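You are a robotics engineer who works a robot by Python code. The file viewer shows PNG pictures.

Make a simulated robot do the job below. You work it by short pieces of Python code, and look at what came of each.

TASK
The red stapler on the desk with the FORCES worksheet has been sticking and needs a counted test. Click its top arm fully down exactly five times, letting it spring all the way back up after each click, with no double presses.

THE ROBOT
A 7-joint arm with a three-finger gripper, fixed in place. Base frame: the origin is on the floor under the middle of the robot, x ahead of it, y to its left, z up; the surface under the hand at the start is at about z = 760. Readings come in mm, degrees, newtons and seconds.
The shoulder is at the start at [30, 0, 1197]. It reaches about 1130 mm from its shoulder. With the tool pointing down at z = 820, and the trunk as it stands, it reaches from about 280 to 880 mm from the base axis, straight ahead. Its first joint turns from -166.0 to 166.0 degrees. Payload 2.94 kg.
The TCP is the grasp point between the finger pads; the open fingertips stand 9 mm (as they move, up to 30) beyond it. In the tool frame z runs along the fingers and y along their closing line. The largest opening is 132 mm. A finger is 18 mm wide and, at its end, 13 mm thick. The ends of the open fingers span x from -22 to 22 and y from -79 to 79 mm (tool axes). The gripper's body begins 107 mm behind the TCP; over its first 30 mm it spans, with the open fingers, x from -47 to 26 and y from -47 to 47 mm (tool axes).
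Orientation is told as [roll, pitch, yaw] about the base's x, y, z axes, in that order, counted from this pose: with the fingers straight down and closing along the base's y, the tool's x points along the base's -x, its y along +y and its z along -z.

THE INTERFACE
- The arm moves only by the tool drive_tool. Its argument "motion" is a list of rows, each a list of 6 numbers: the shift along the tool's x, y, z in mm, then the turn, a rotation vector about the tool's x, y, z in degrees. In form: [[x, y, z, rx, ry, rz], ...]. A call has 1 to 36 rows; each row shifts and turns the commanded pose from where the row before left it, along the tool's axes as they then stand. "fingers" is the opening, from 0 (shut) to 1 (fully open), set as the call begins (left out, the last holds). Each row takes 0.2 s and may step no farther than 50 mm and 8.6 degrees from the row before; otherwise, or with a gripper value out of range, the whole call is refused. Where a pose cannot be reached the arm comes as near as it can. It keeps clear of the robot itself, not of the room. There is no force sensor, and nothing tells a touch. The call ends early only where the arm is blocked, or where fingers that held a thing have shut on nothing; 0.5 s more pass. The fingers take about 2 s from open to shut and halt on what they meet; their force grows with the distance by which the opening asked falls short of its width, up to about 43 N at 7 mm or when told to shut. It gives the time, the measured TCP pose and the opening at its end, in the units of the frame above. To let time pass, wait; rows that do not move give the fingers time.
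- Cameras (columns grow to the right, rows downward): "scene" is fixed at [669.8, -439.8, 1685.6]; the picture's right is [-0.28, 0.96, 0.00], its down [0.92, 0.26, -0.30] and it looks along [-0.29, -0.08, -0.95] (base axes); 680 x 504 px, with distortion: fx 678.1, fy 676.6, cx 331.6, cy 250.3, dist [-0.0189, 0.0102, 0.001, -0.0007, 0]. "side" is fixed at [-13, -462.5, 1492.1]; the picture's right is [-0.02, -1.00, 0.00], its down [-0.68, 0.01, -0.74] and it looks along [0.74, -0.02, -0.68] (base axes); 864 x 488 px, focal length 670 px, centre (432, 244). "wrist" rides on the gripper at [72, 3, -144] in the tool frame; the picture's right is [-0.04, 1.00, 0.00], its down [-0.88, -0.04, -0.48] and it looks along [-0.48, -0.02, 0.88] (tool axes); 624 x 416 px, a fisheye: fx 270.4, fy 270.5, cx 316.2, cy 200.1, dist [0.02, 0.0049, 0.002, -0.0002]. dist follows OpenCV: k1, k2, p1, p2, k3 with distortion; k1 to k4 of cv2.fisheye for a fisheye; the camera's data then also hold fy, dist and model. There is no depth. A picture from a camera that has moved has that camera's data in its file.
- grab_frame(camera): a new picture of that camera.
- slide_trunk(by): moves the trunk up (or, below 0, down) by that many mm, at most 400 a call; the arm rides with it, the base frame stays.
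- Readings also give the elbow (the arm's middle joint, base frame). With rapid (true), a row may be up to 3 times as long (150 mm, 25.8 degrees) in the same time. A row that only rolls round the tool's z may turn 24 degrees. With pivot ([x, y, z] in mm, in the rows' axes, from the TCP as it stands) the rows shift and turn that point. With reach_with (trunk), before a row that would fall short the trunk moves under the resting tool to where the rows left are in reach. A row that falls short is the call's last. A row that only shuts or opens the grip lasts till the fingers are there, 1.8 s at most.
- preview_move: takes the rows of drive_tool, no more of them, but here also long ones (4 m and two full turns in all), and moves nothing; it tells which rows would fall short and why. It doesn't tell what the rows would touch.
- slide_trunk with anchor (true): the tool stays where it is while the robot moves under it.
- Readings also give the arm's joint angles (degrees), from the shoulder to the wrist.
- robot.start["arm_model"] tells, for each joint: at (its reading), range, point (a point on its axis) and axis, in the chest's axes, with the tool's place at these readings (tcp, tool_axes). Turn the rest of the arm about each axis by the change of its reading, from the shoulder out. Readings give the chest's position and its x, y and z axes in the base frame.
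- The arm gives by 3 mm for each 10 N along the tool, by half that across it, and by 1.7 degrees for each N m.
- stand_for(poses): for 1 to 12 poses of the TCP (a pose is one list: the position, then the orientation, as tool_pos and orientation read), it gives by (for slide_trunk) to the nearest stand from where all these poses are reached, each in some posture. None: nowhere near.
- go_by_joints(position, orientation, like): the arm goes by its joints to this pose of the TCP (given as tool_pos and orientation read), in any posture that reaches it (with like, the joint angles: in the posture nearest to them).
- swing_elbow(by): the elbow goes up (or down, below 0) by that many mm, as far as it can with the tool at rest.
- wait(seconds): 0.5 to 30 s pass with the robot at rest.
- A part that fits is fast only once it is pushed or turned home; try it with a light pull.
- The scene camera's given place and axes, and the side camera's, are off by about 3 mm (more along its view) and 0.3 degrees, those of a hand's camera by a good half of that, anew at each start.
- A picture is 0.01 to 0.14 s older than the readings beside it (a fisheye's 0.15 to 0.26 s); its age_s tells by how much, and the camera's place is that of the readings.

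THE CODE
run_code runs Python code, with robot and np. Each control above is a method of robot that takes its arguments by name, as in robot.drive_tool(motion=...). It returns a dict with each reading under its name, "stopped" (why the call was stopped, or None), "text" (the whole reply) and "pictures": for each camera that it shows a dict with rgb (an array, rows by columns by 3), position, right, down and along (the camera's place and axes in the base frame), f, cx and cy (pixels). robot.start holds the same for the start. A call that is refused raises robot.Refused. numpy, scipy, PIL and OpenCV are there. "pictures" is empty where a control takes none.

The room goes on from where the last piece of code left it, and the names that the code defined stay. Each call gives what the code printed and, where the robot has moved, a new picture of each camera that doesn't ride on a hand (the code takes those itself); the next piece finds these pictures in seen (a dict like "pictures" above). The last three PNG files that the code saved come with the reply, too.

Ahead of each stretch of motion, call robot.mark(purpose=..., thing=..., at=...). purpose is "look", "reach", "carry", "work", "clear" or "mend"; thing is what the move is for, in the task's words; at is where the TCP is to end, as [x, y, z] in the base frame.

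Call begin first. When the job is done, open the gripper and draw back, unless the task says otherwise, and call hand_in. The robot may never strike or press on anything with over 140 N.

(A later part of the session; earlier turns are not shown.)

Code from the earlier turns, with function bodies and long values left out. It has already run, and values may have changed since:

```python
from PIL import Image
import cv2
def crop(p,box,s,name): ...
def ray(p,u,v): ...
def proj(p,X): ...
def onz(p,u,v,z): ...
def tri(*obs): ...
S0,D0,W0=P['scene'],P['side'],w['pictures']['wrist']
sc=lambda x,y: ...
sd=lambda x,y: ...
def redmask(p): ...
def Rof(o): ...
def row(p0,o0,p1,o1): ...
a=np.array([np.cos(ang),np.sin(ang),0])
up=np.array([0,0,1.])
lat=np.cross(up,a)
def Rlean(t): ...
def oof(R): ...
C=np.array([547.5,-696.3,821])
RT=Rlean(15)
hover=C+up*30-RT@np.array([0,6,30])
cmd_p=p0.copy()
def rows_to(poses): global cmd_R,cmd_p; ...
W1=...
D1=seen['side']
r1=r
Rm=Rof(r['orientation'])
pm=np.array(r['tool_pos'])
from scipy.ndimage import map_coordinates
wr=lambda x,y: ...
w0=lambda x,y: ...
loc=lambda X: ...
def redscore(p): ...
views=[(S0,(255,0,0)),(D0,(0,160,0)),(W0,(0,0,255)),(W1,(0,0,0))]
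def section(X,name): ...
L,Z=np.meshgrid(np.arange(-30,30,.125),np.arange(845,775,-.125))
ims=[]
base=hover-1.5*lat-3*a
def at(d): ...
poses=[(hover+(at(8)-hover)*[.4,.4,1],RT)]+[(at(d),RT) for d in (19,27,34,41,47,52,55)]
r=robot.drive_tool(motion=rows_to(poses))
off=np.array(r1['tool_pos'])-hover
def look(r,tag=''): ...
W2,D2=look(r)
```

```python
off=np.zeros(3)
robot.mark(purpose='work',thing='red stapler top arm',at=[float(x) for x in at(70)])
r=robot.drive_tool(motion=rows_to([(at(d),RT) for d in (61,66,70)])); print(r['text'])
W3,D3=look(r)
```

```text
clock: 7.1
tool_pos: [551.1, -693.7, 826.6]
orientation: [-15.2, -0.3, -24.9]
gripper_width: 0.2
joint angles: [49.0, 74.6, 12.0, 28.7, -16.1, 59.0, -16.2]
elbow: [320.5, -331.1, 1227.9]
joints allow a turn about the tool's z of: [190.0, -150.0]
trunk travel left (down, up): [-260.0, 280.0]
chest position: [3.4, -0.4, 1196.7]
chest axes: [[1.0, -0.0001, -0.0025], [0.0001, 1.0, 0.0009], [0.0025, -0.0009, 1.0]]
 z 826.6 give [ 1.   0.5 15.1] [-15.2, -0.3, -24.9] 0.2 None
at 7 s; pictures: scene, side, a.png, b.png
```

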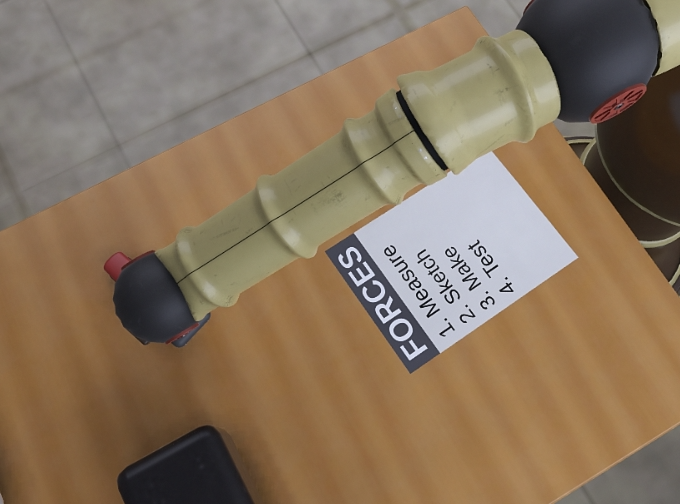

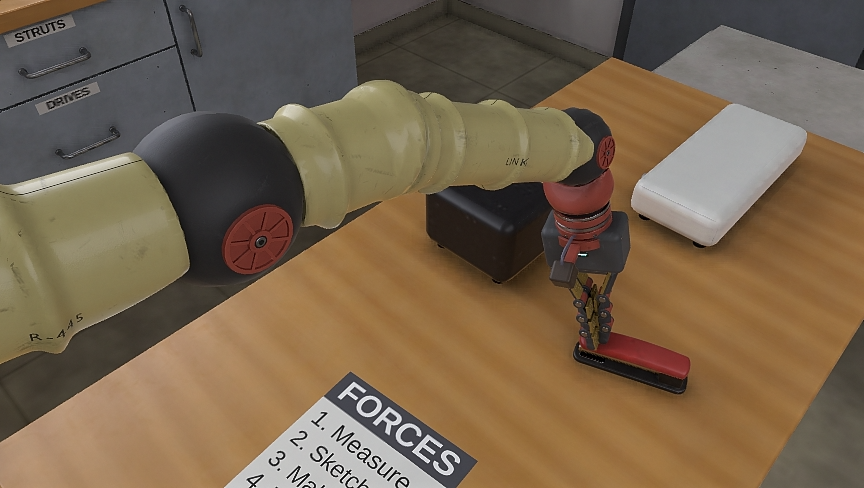

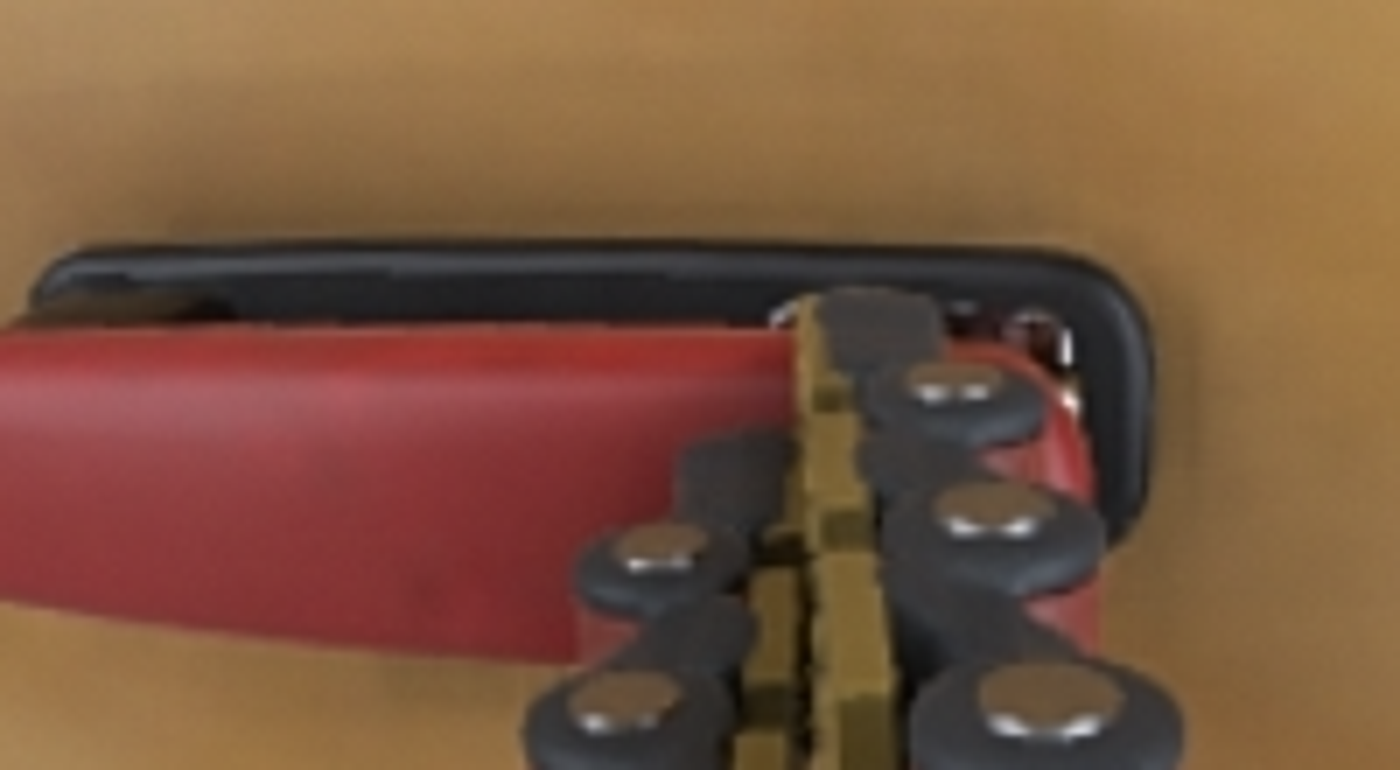

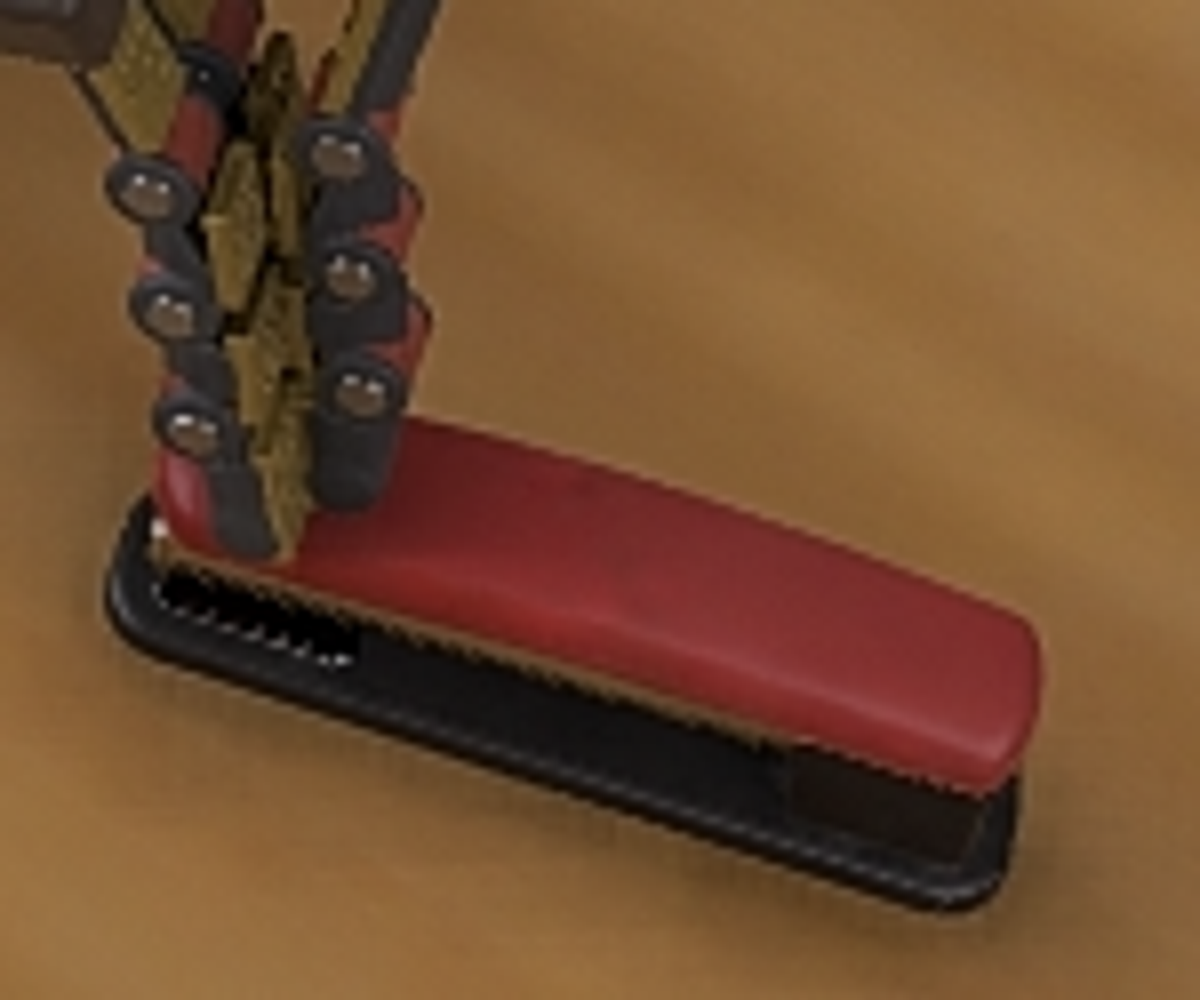

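```python
robot.mark(purpose='work',thing='red stapler top arm',at=[float(x) for x in at(78)])
r=robot.drive_tool(motion=rows_to([(at(d),RT) for d in (74,78)])); print(r['text'])
W4,D4=look(r)
```

```text
clock: 7.7
tool_pos: [551.4, -693.8, 826.3]
orientation: [-15.6, -0.2, -25.1]
gripper_width: 0.2
joint angles: [48.9, 76.1, 11.0, 27.5, -16.3, 59.7, -16.2]
elbow: [319.6, -334.3, 1219.6]
joints allow a turn about the tool's z of: [190.0, -150.0]
trunk travel left (down, up): [-260.0, 280.0]
chest position: [0.1, 1.2, 1196.1]
chest axes: [[1.0, -0.0001, -0.0007], [0.0001, 1.0, -0.0012], [0.0007, 0.0012, 1.0]]
 z 826.3 give [ 1.3  0.4 22.8] [-15.6, -0.2, -25.1] 0.2 None
at 8 s; pictures: scene, side, a.png, b.png
```

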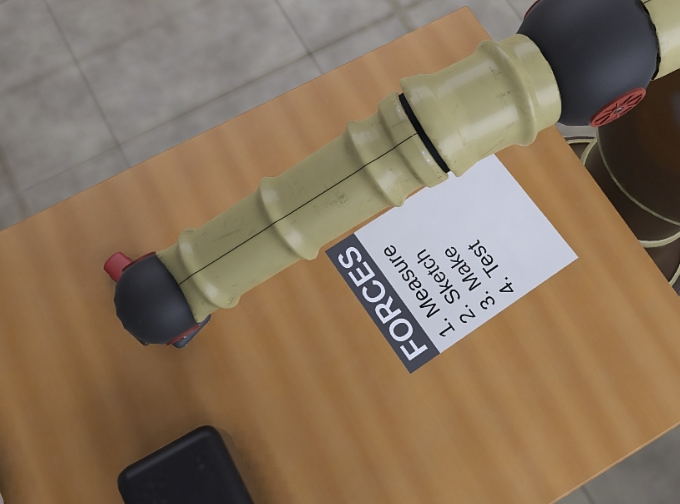

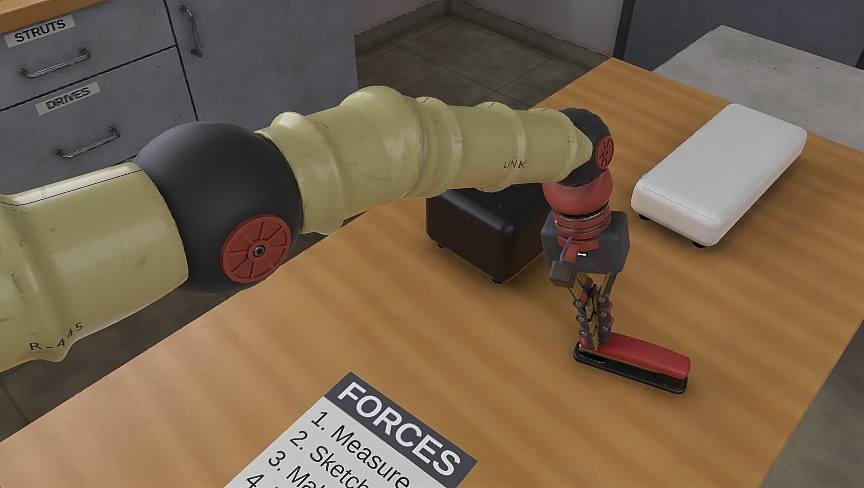

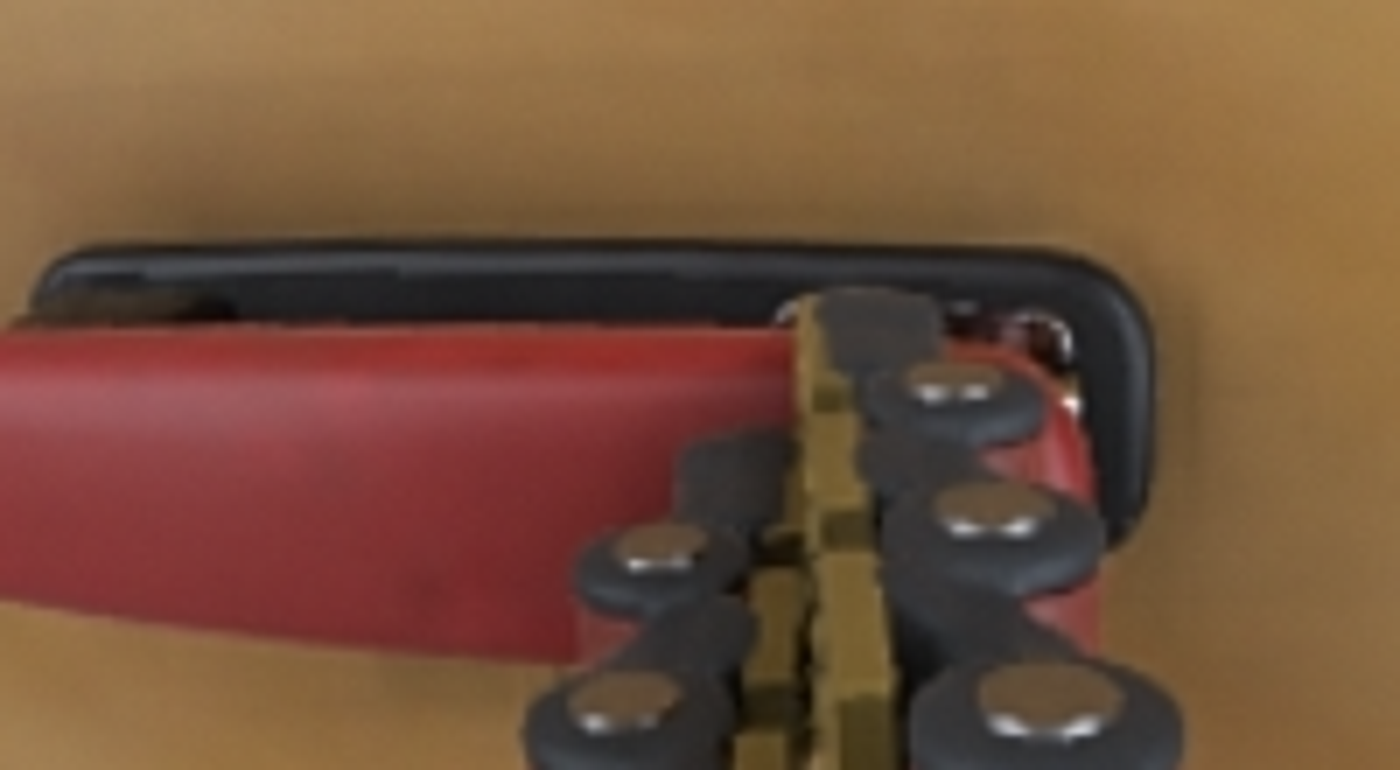

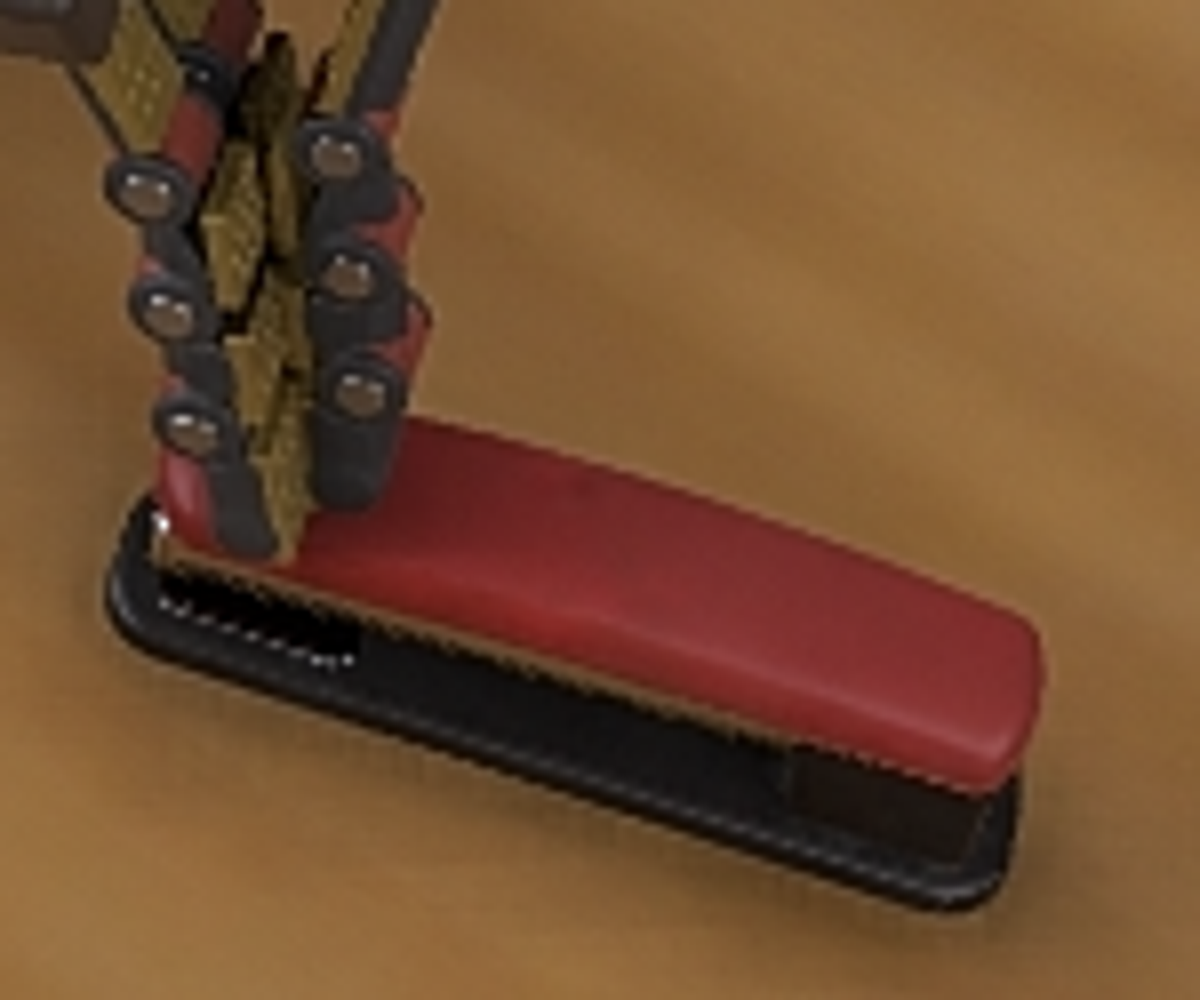

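```python
def enh(p,box=(568,315,628,375),s=10):
    x=(255*(p['rgb']/255.)**0.5).astype('uint8')
    return np.array(Image.fromarray(x).crop(box).resize(((box[2]-box[0])*s,(box[3]-box[1])*s),Image.BICUBIC))
Image.fromarray(np.vstack([np.hstack([enh(D0),enh(D2)]),np.hstack([enh(D3),enh(D4)])])).save('a.png')
def topedge(p,cols=range(622,640)):
    sc_=redscore(p); out=[]
    for c_ in cols:
        col=sc_[315:350,c_]; i=np.argmax(col>0.14); out.append(315+i-1+(0.14-col[i-1])/(col[i]-col[i-1]))
    return round(float(np.mean(out)),2)
print([topedge(p) for p in (D0,D1,D2,D3,D4)])
```

```text
[330.54, 330.53, 335.56, 336.55, 336.47]
at 8 s; pictures: a.png
```

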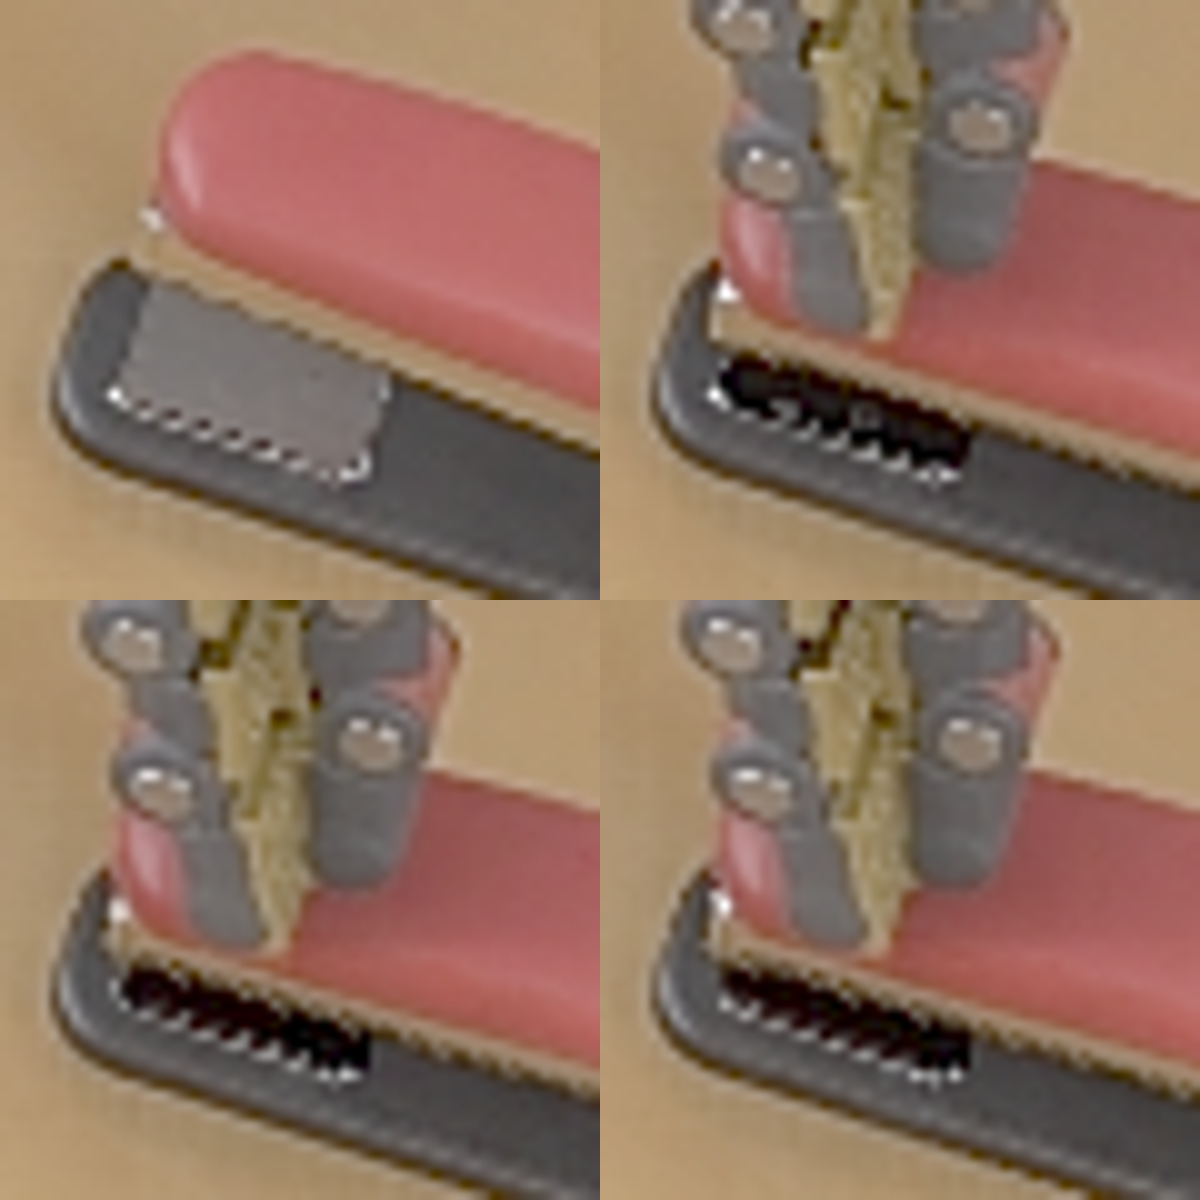

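```python
robot.mark(purpose='work',thing='red stapler top arm',at=[float(x) for x in at(22)])
r=robot.drive_tool(motion=rows_to([(at(d),RT) for d in (70,59,48,37,28,22)]))
W5,D5=look(r); print(topedge(D5), 'open was', topedge(D0))
```

```text
z 860.7 give [ 0.3 -0.3  1.2] [-15.1, 0.1, -24.9] 0.2 None
330.37 open was 330.54
at 9 s; pictures: scene, side, a.png, b.png
```

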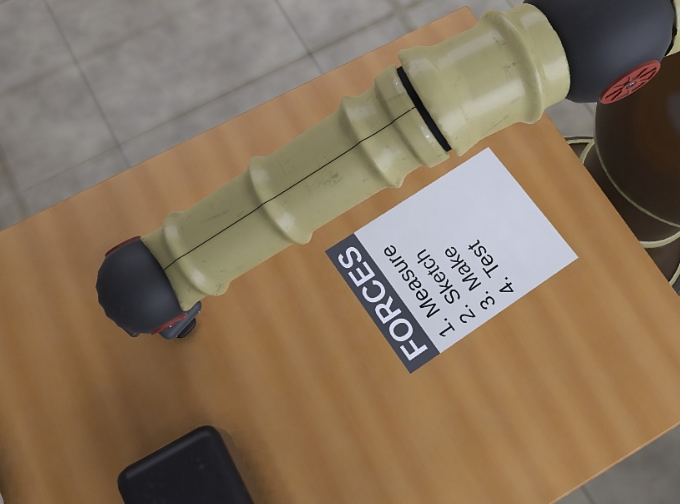

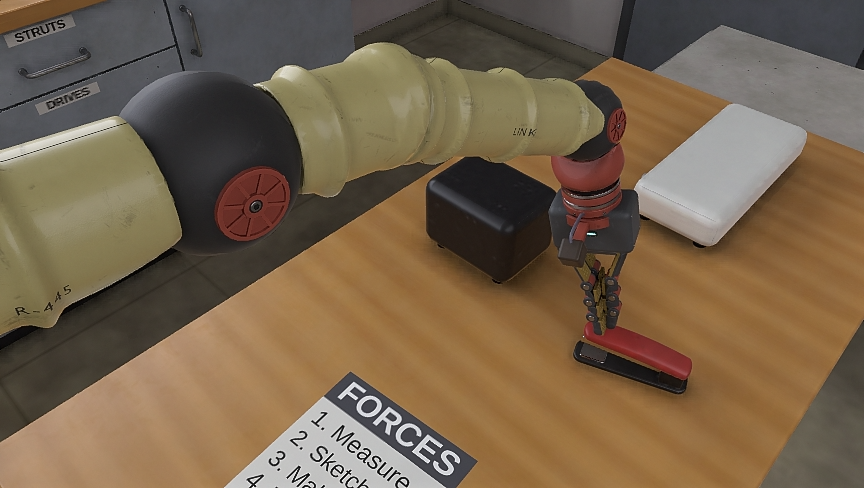

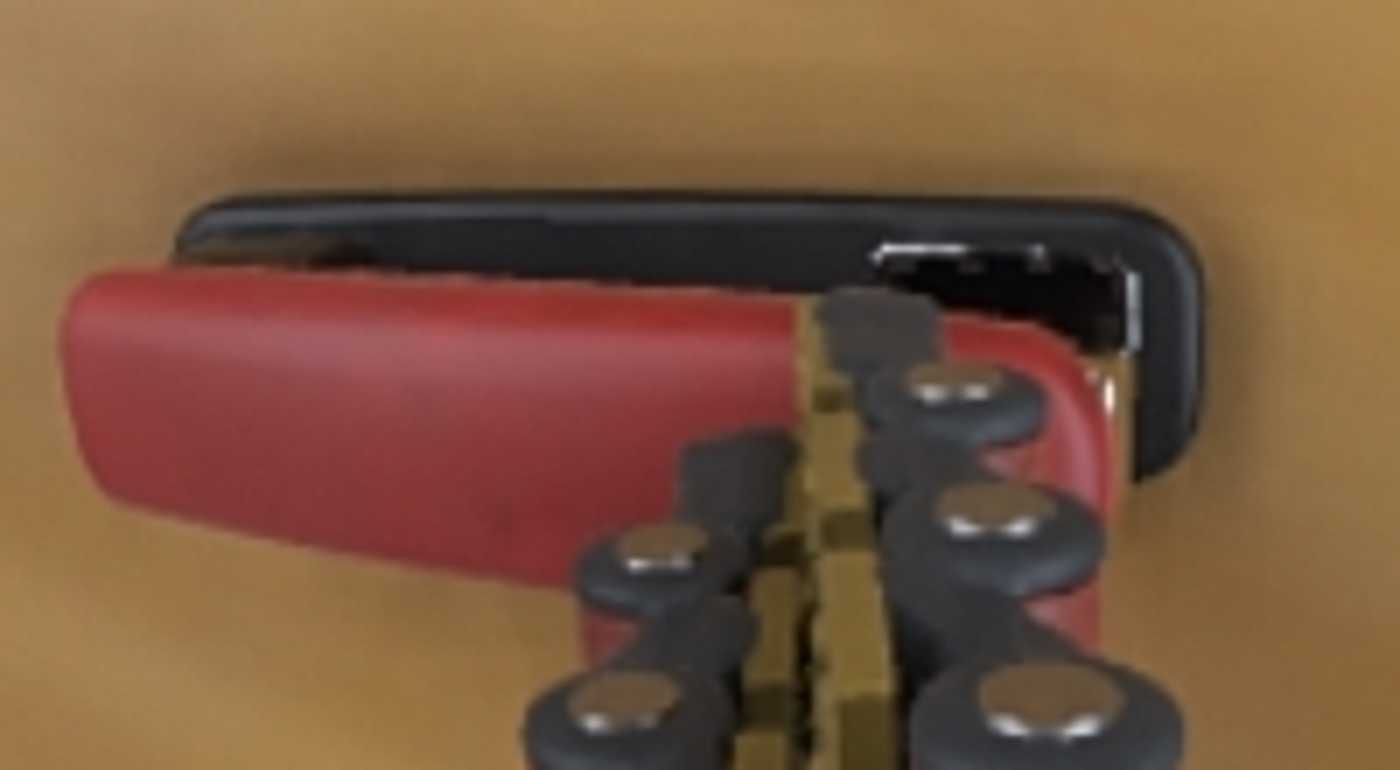

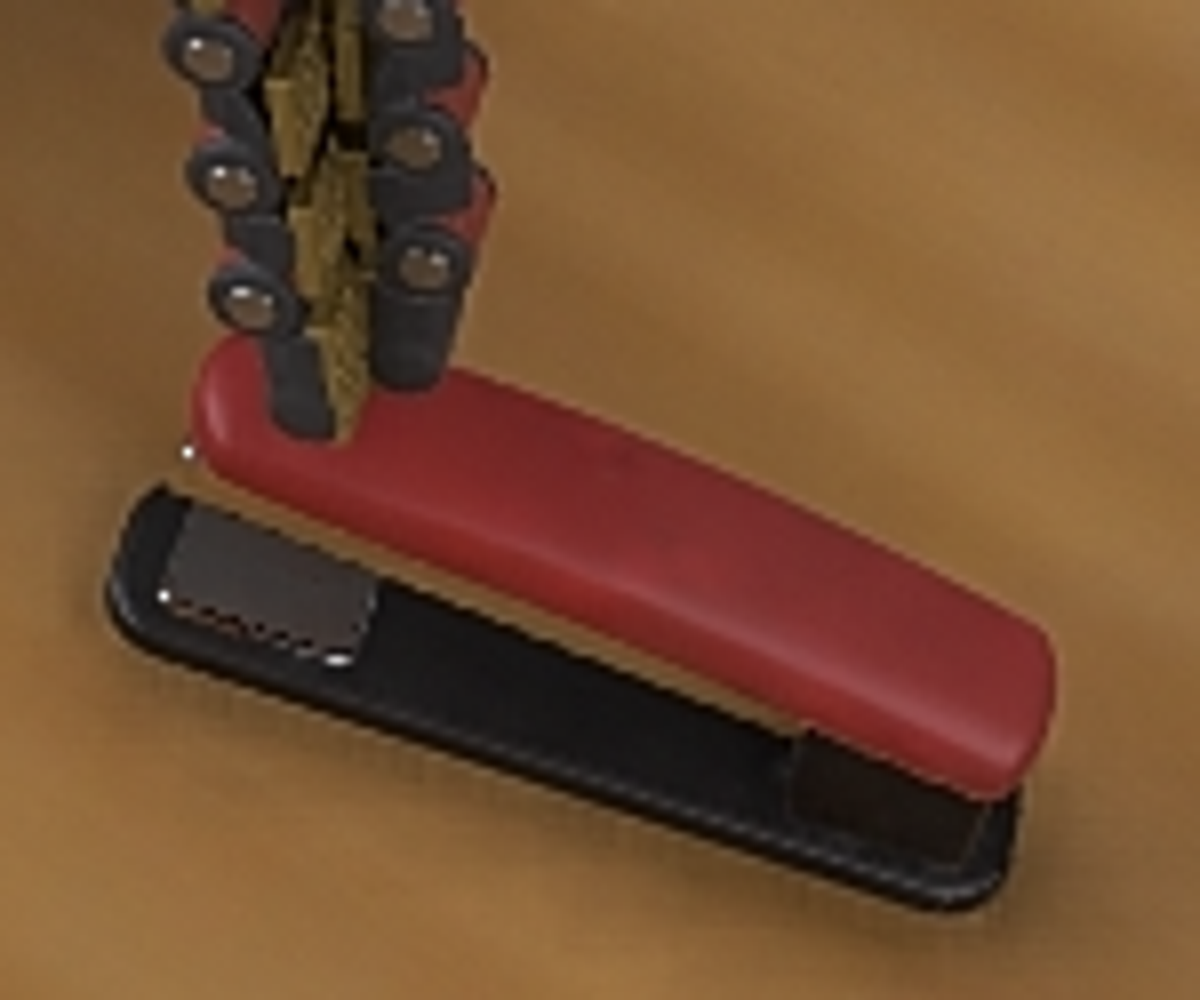

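```python
count=1; log=[]
def side(): return robot.grab_frame(camera='side')['pictures']['side']
def down():
    global count
    robot.mark(purpose='work',thing='red stapler top arm',at=[float(x) for x in at(70)])
    r=robot.drive_tool(motion=rows_to([(at(d),RT) for d in (29,38,47,54,61,66,70)]))
    D=side(); log.append(D); e=topedge(D); ok=e>336.0 and r['tool_pos'][2]<828 and not r['stopped']
    count+=int(ok); print('down',count,r['tool_pos'],e,r['stopped'],ok); return ok
def release():
    robot.mark(purpose='work',thing='red stapler top arm',at=[float(x) for x in at(22)])
    r=robot.drive_tool(motion=rows_to([(at(d),RT) for d in (61,50,39,29,22)]))
    D=side(); log.append(D); e=topedge(D); ok=e<330.8 and not r['stopped']
    print('up',count,r['tool_pos'],e,r['stopped'],ok); return ok
def sheet(L):
    t=[np.array(Image.fromarray(p['rgb']).crop((560,290,710,405)).resize((600,460),Image.BICUBIC)) for p in L]
    if len(t)%2: t.append(t[0]*0)
    Image.fromarray(np.vstack([np.hstack(t[i:i+2]) for i in range(0,len(t),2)])).save('a.png')
if down(): release()
sheet(log)
```

```text
down 2 [551.3, -693.4, 827.5] 336.34 None True
up 2 [546.5, -697.8, 861.8] 330.28 None True
at 13 s; pictures: scene, side, a.png
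```

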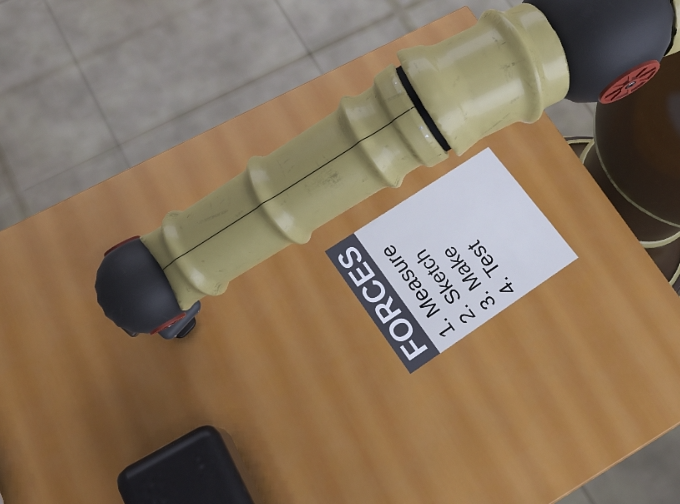

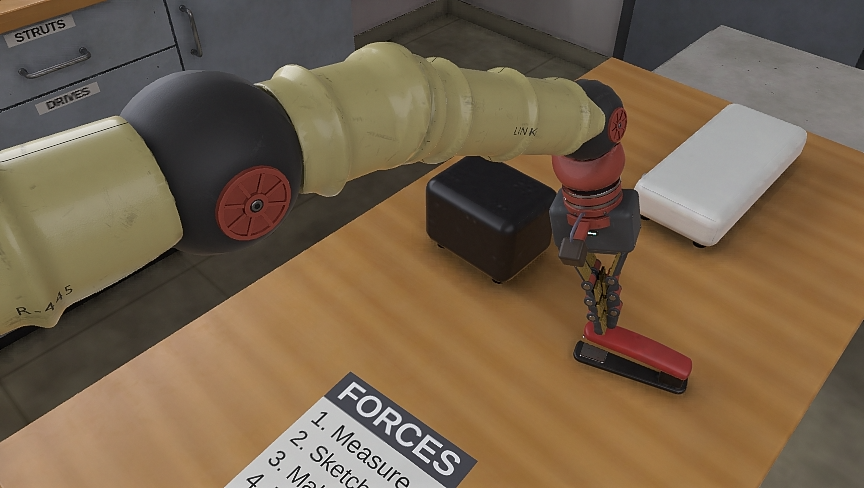

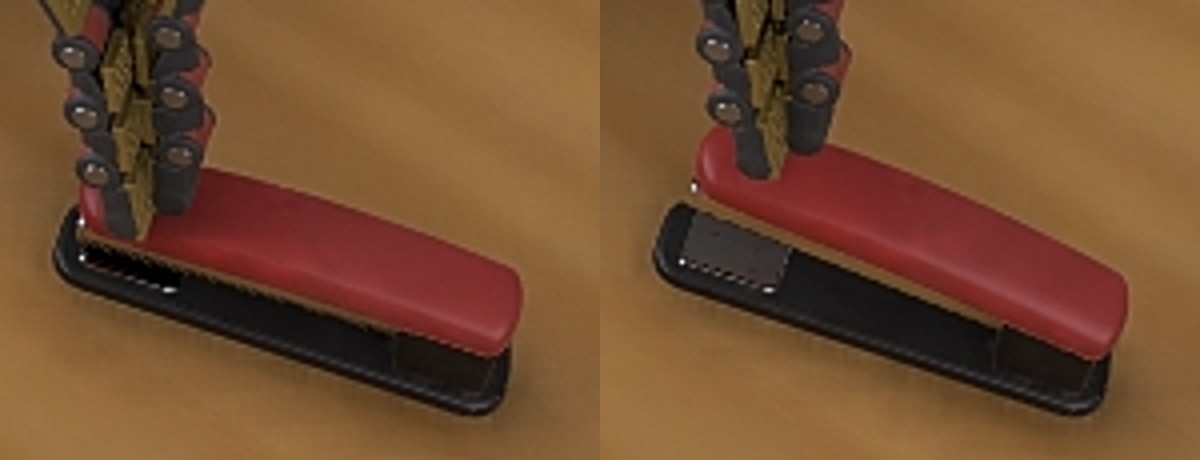

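```python
def down():
    global count
    e0=topedge(log[-1])
    robot.mark(purpose='work',thing='red stapler top arm',at=[float(x) for x in at(70)])
    r=robot.drive_tool(motion=rows_to([(at(d),RT) for d in (29,38,47,54,61,66,70)]))
    D=side(); log.append(D); e=topedge(D); ok=e-e0>5.75 and r['tool_pos'][2]<828.6 and not r['stopped']
    count+=int(ok); print('down',count,r['tool_pos'],e,round(e-e0,2),r['stopped'],ok); return ok
for k in range(3):
    if not down(): break
    if not release(): break
sheet(log[2:])
```

```text
down 3 [550.1, -691.9, 828.1] 336.27 5.99 None True
up 3 [547.3, -697.6, 862.9] 330.21 None True
down 4 [550.5, -693.4, 827.5] 336.08 5.87 None True
up 4 [547.8, -697.8, 861.9] 330.07 None True
down 5 [549.8, -692.3, 827.1] 336.03 5.96 None True
up 5 [547.2, -698.5, 860.4] 329.92 None True
at 22 s; pictures: scene, side, a.png
```

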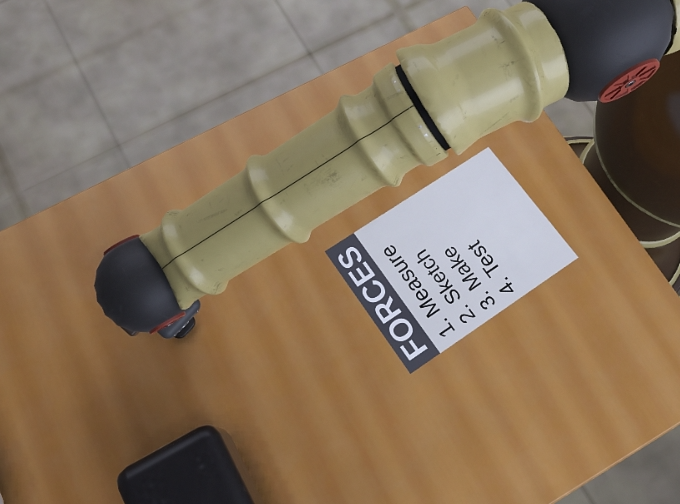

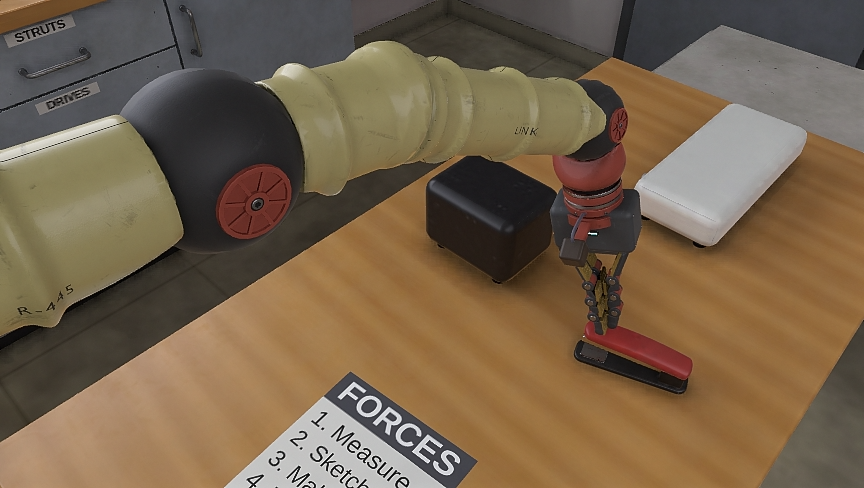

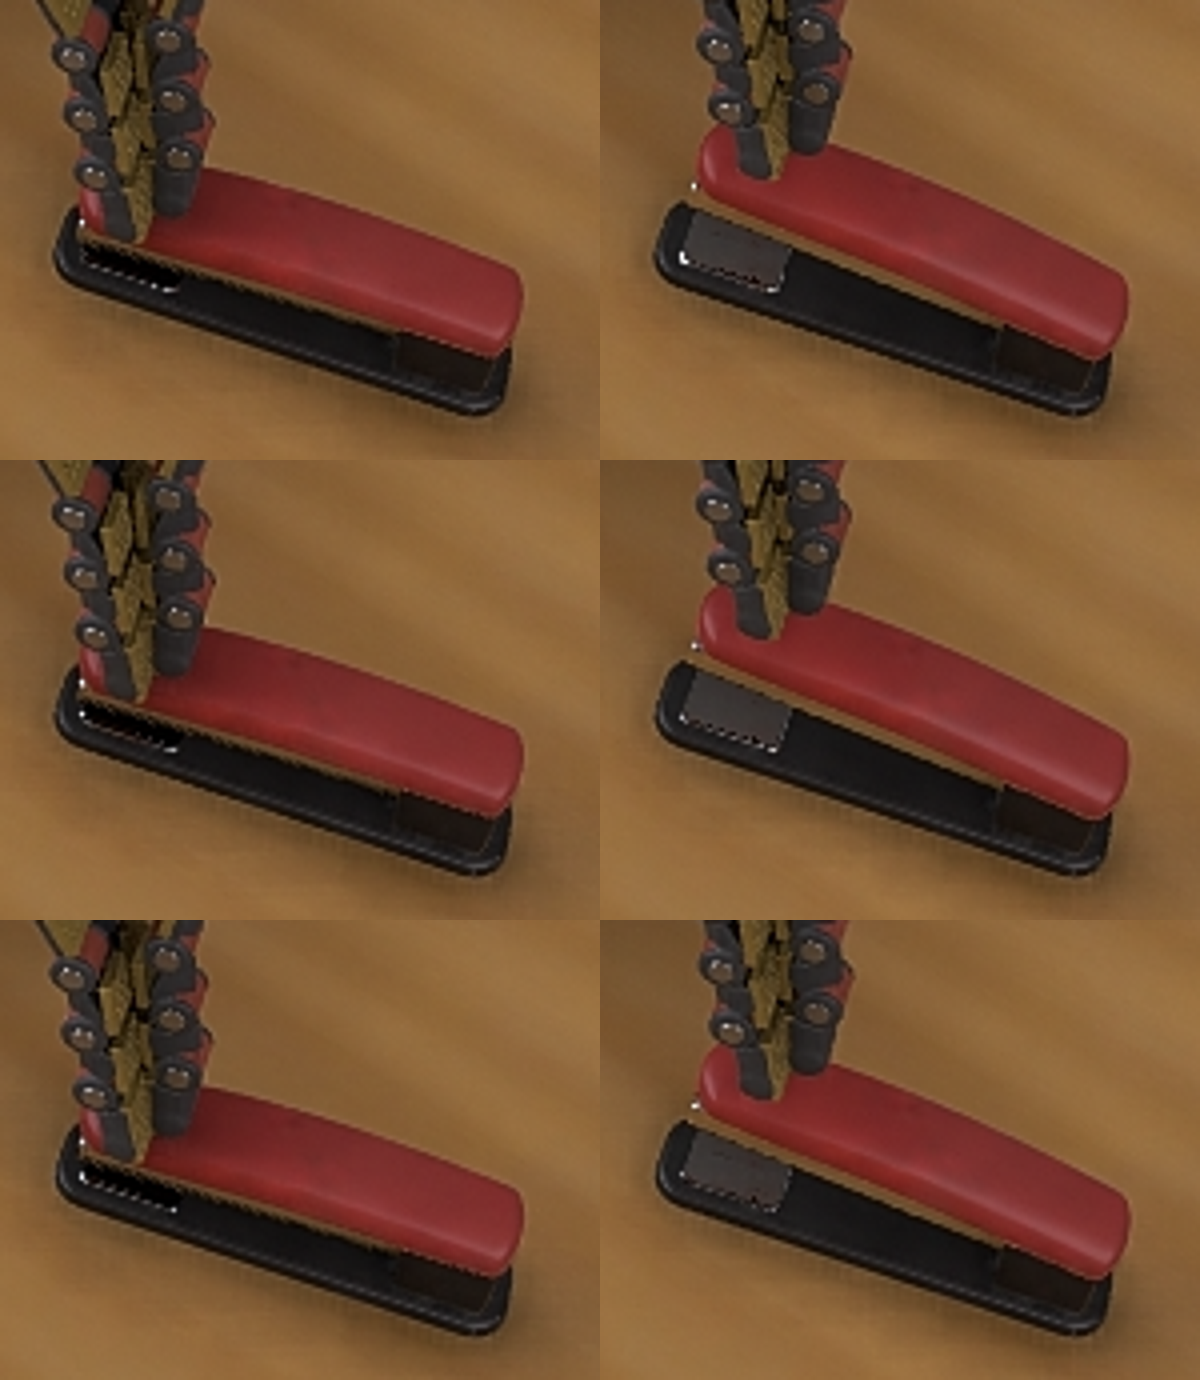

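```python
s0=cmd_p.copy(); end=s0+np.array([-40,90,140]); n=9
ss=[(lambda t:3*t*t-2*t**3)(i/n) for i in range(1,n+1)]
mo=rows_to([(s0+(end-s0)*np.array([s**1.4,s**1.4,s**0.75]),RT) for s in ss])
pv=robot.preview_move(motion=mo)['text'];print(pv)
if 'every row' in pv:
    robot.mark(purpose='clear',thing='red stapler',at=[float(x) for x in end])
    r=robot.drive_tool(motion=mo,fingers=1); print(r['text'])
```

```text
every row is in reach
clock: 24.7
tool_pos: [506.5, -608.7, 1002.4]
orientation: [-14.9, 0.0, -24.9]
gripper_width: 131.8
joint angles: [47.3, 38.7, 24.0, 57.3, -16.7, 55.0, -13.1]
elbow: [273.8, -261.3, 1437.5]
joints allow a turn about the tool's z of: [180.0, -160.0]
trunk travel left (down, up): [-260.0, 280.0]
chest position: [6.1, -3.8, 1195.1]
chest axes: [[1.0, 0.0, -0.0046], [0.0, 1.0, 0.0037], [0.0046, -0.0037, 1.0]]
at 25 s; pictures: scene, side
```

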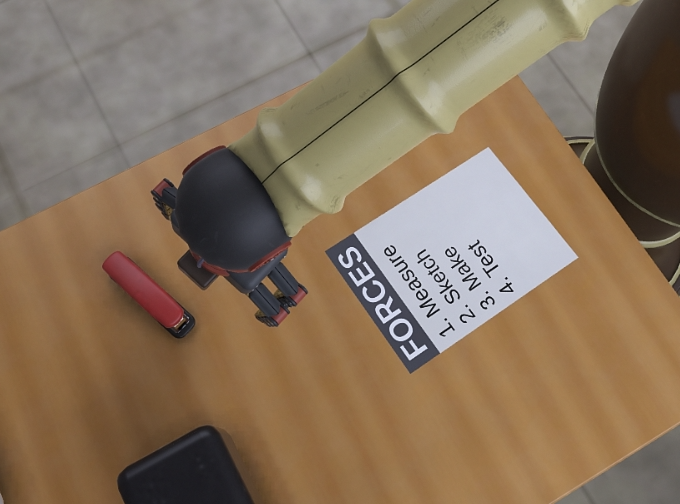

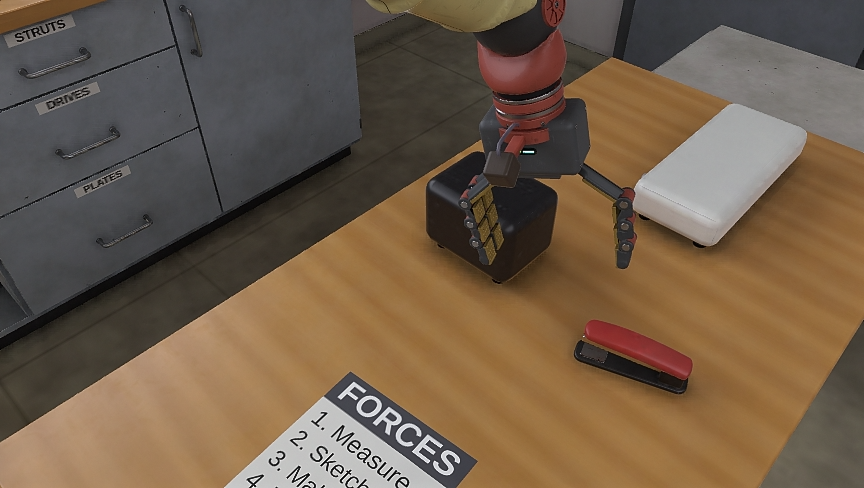

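Request:
hand_in()

```text
Handed in.
```

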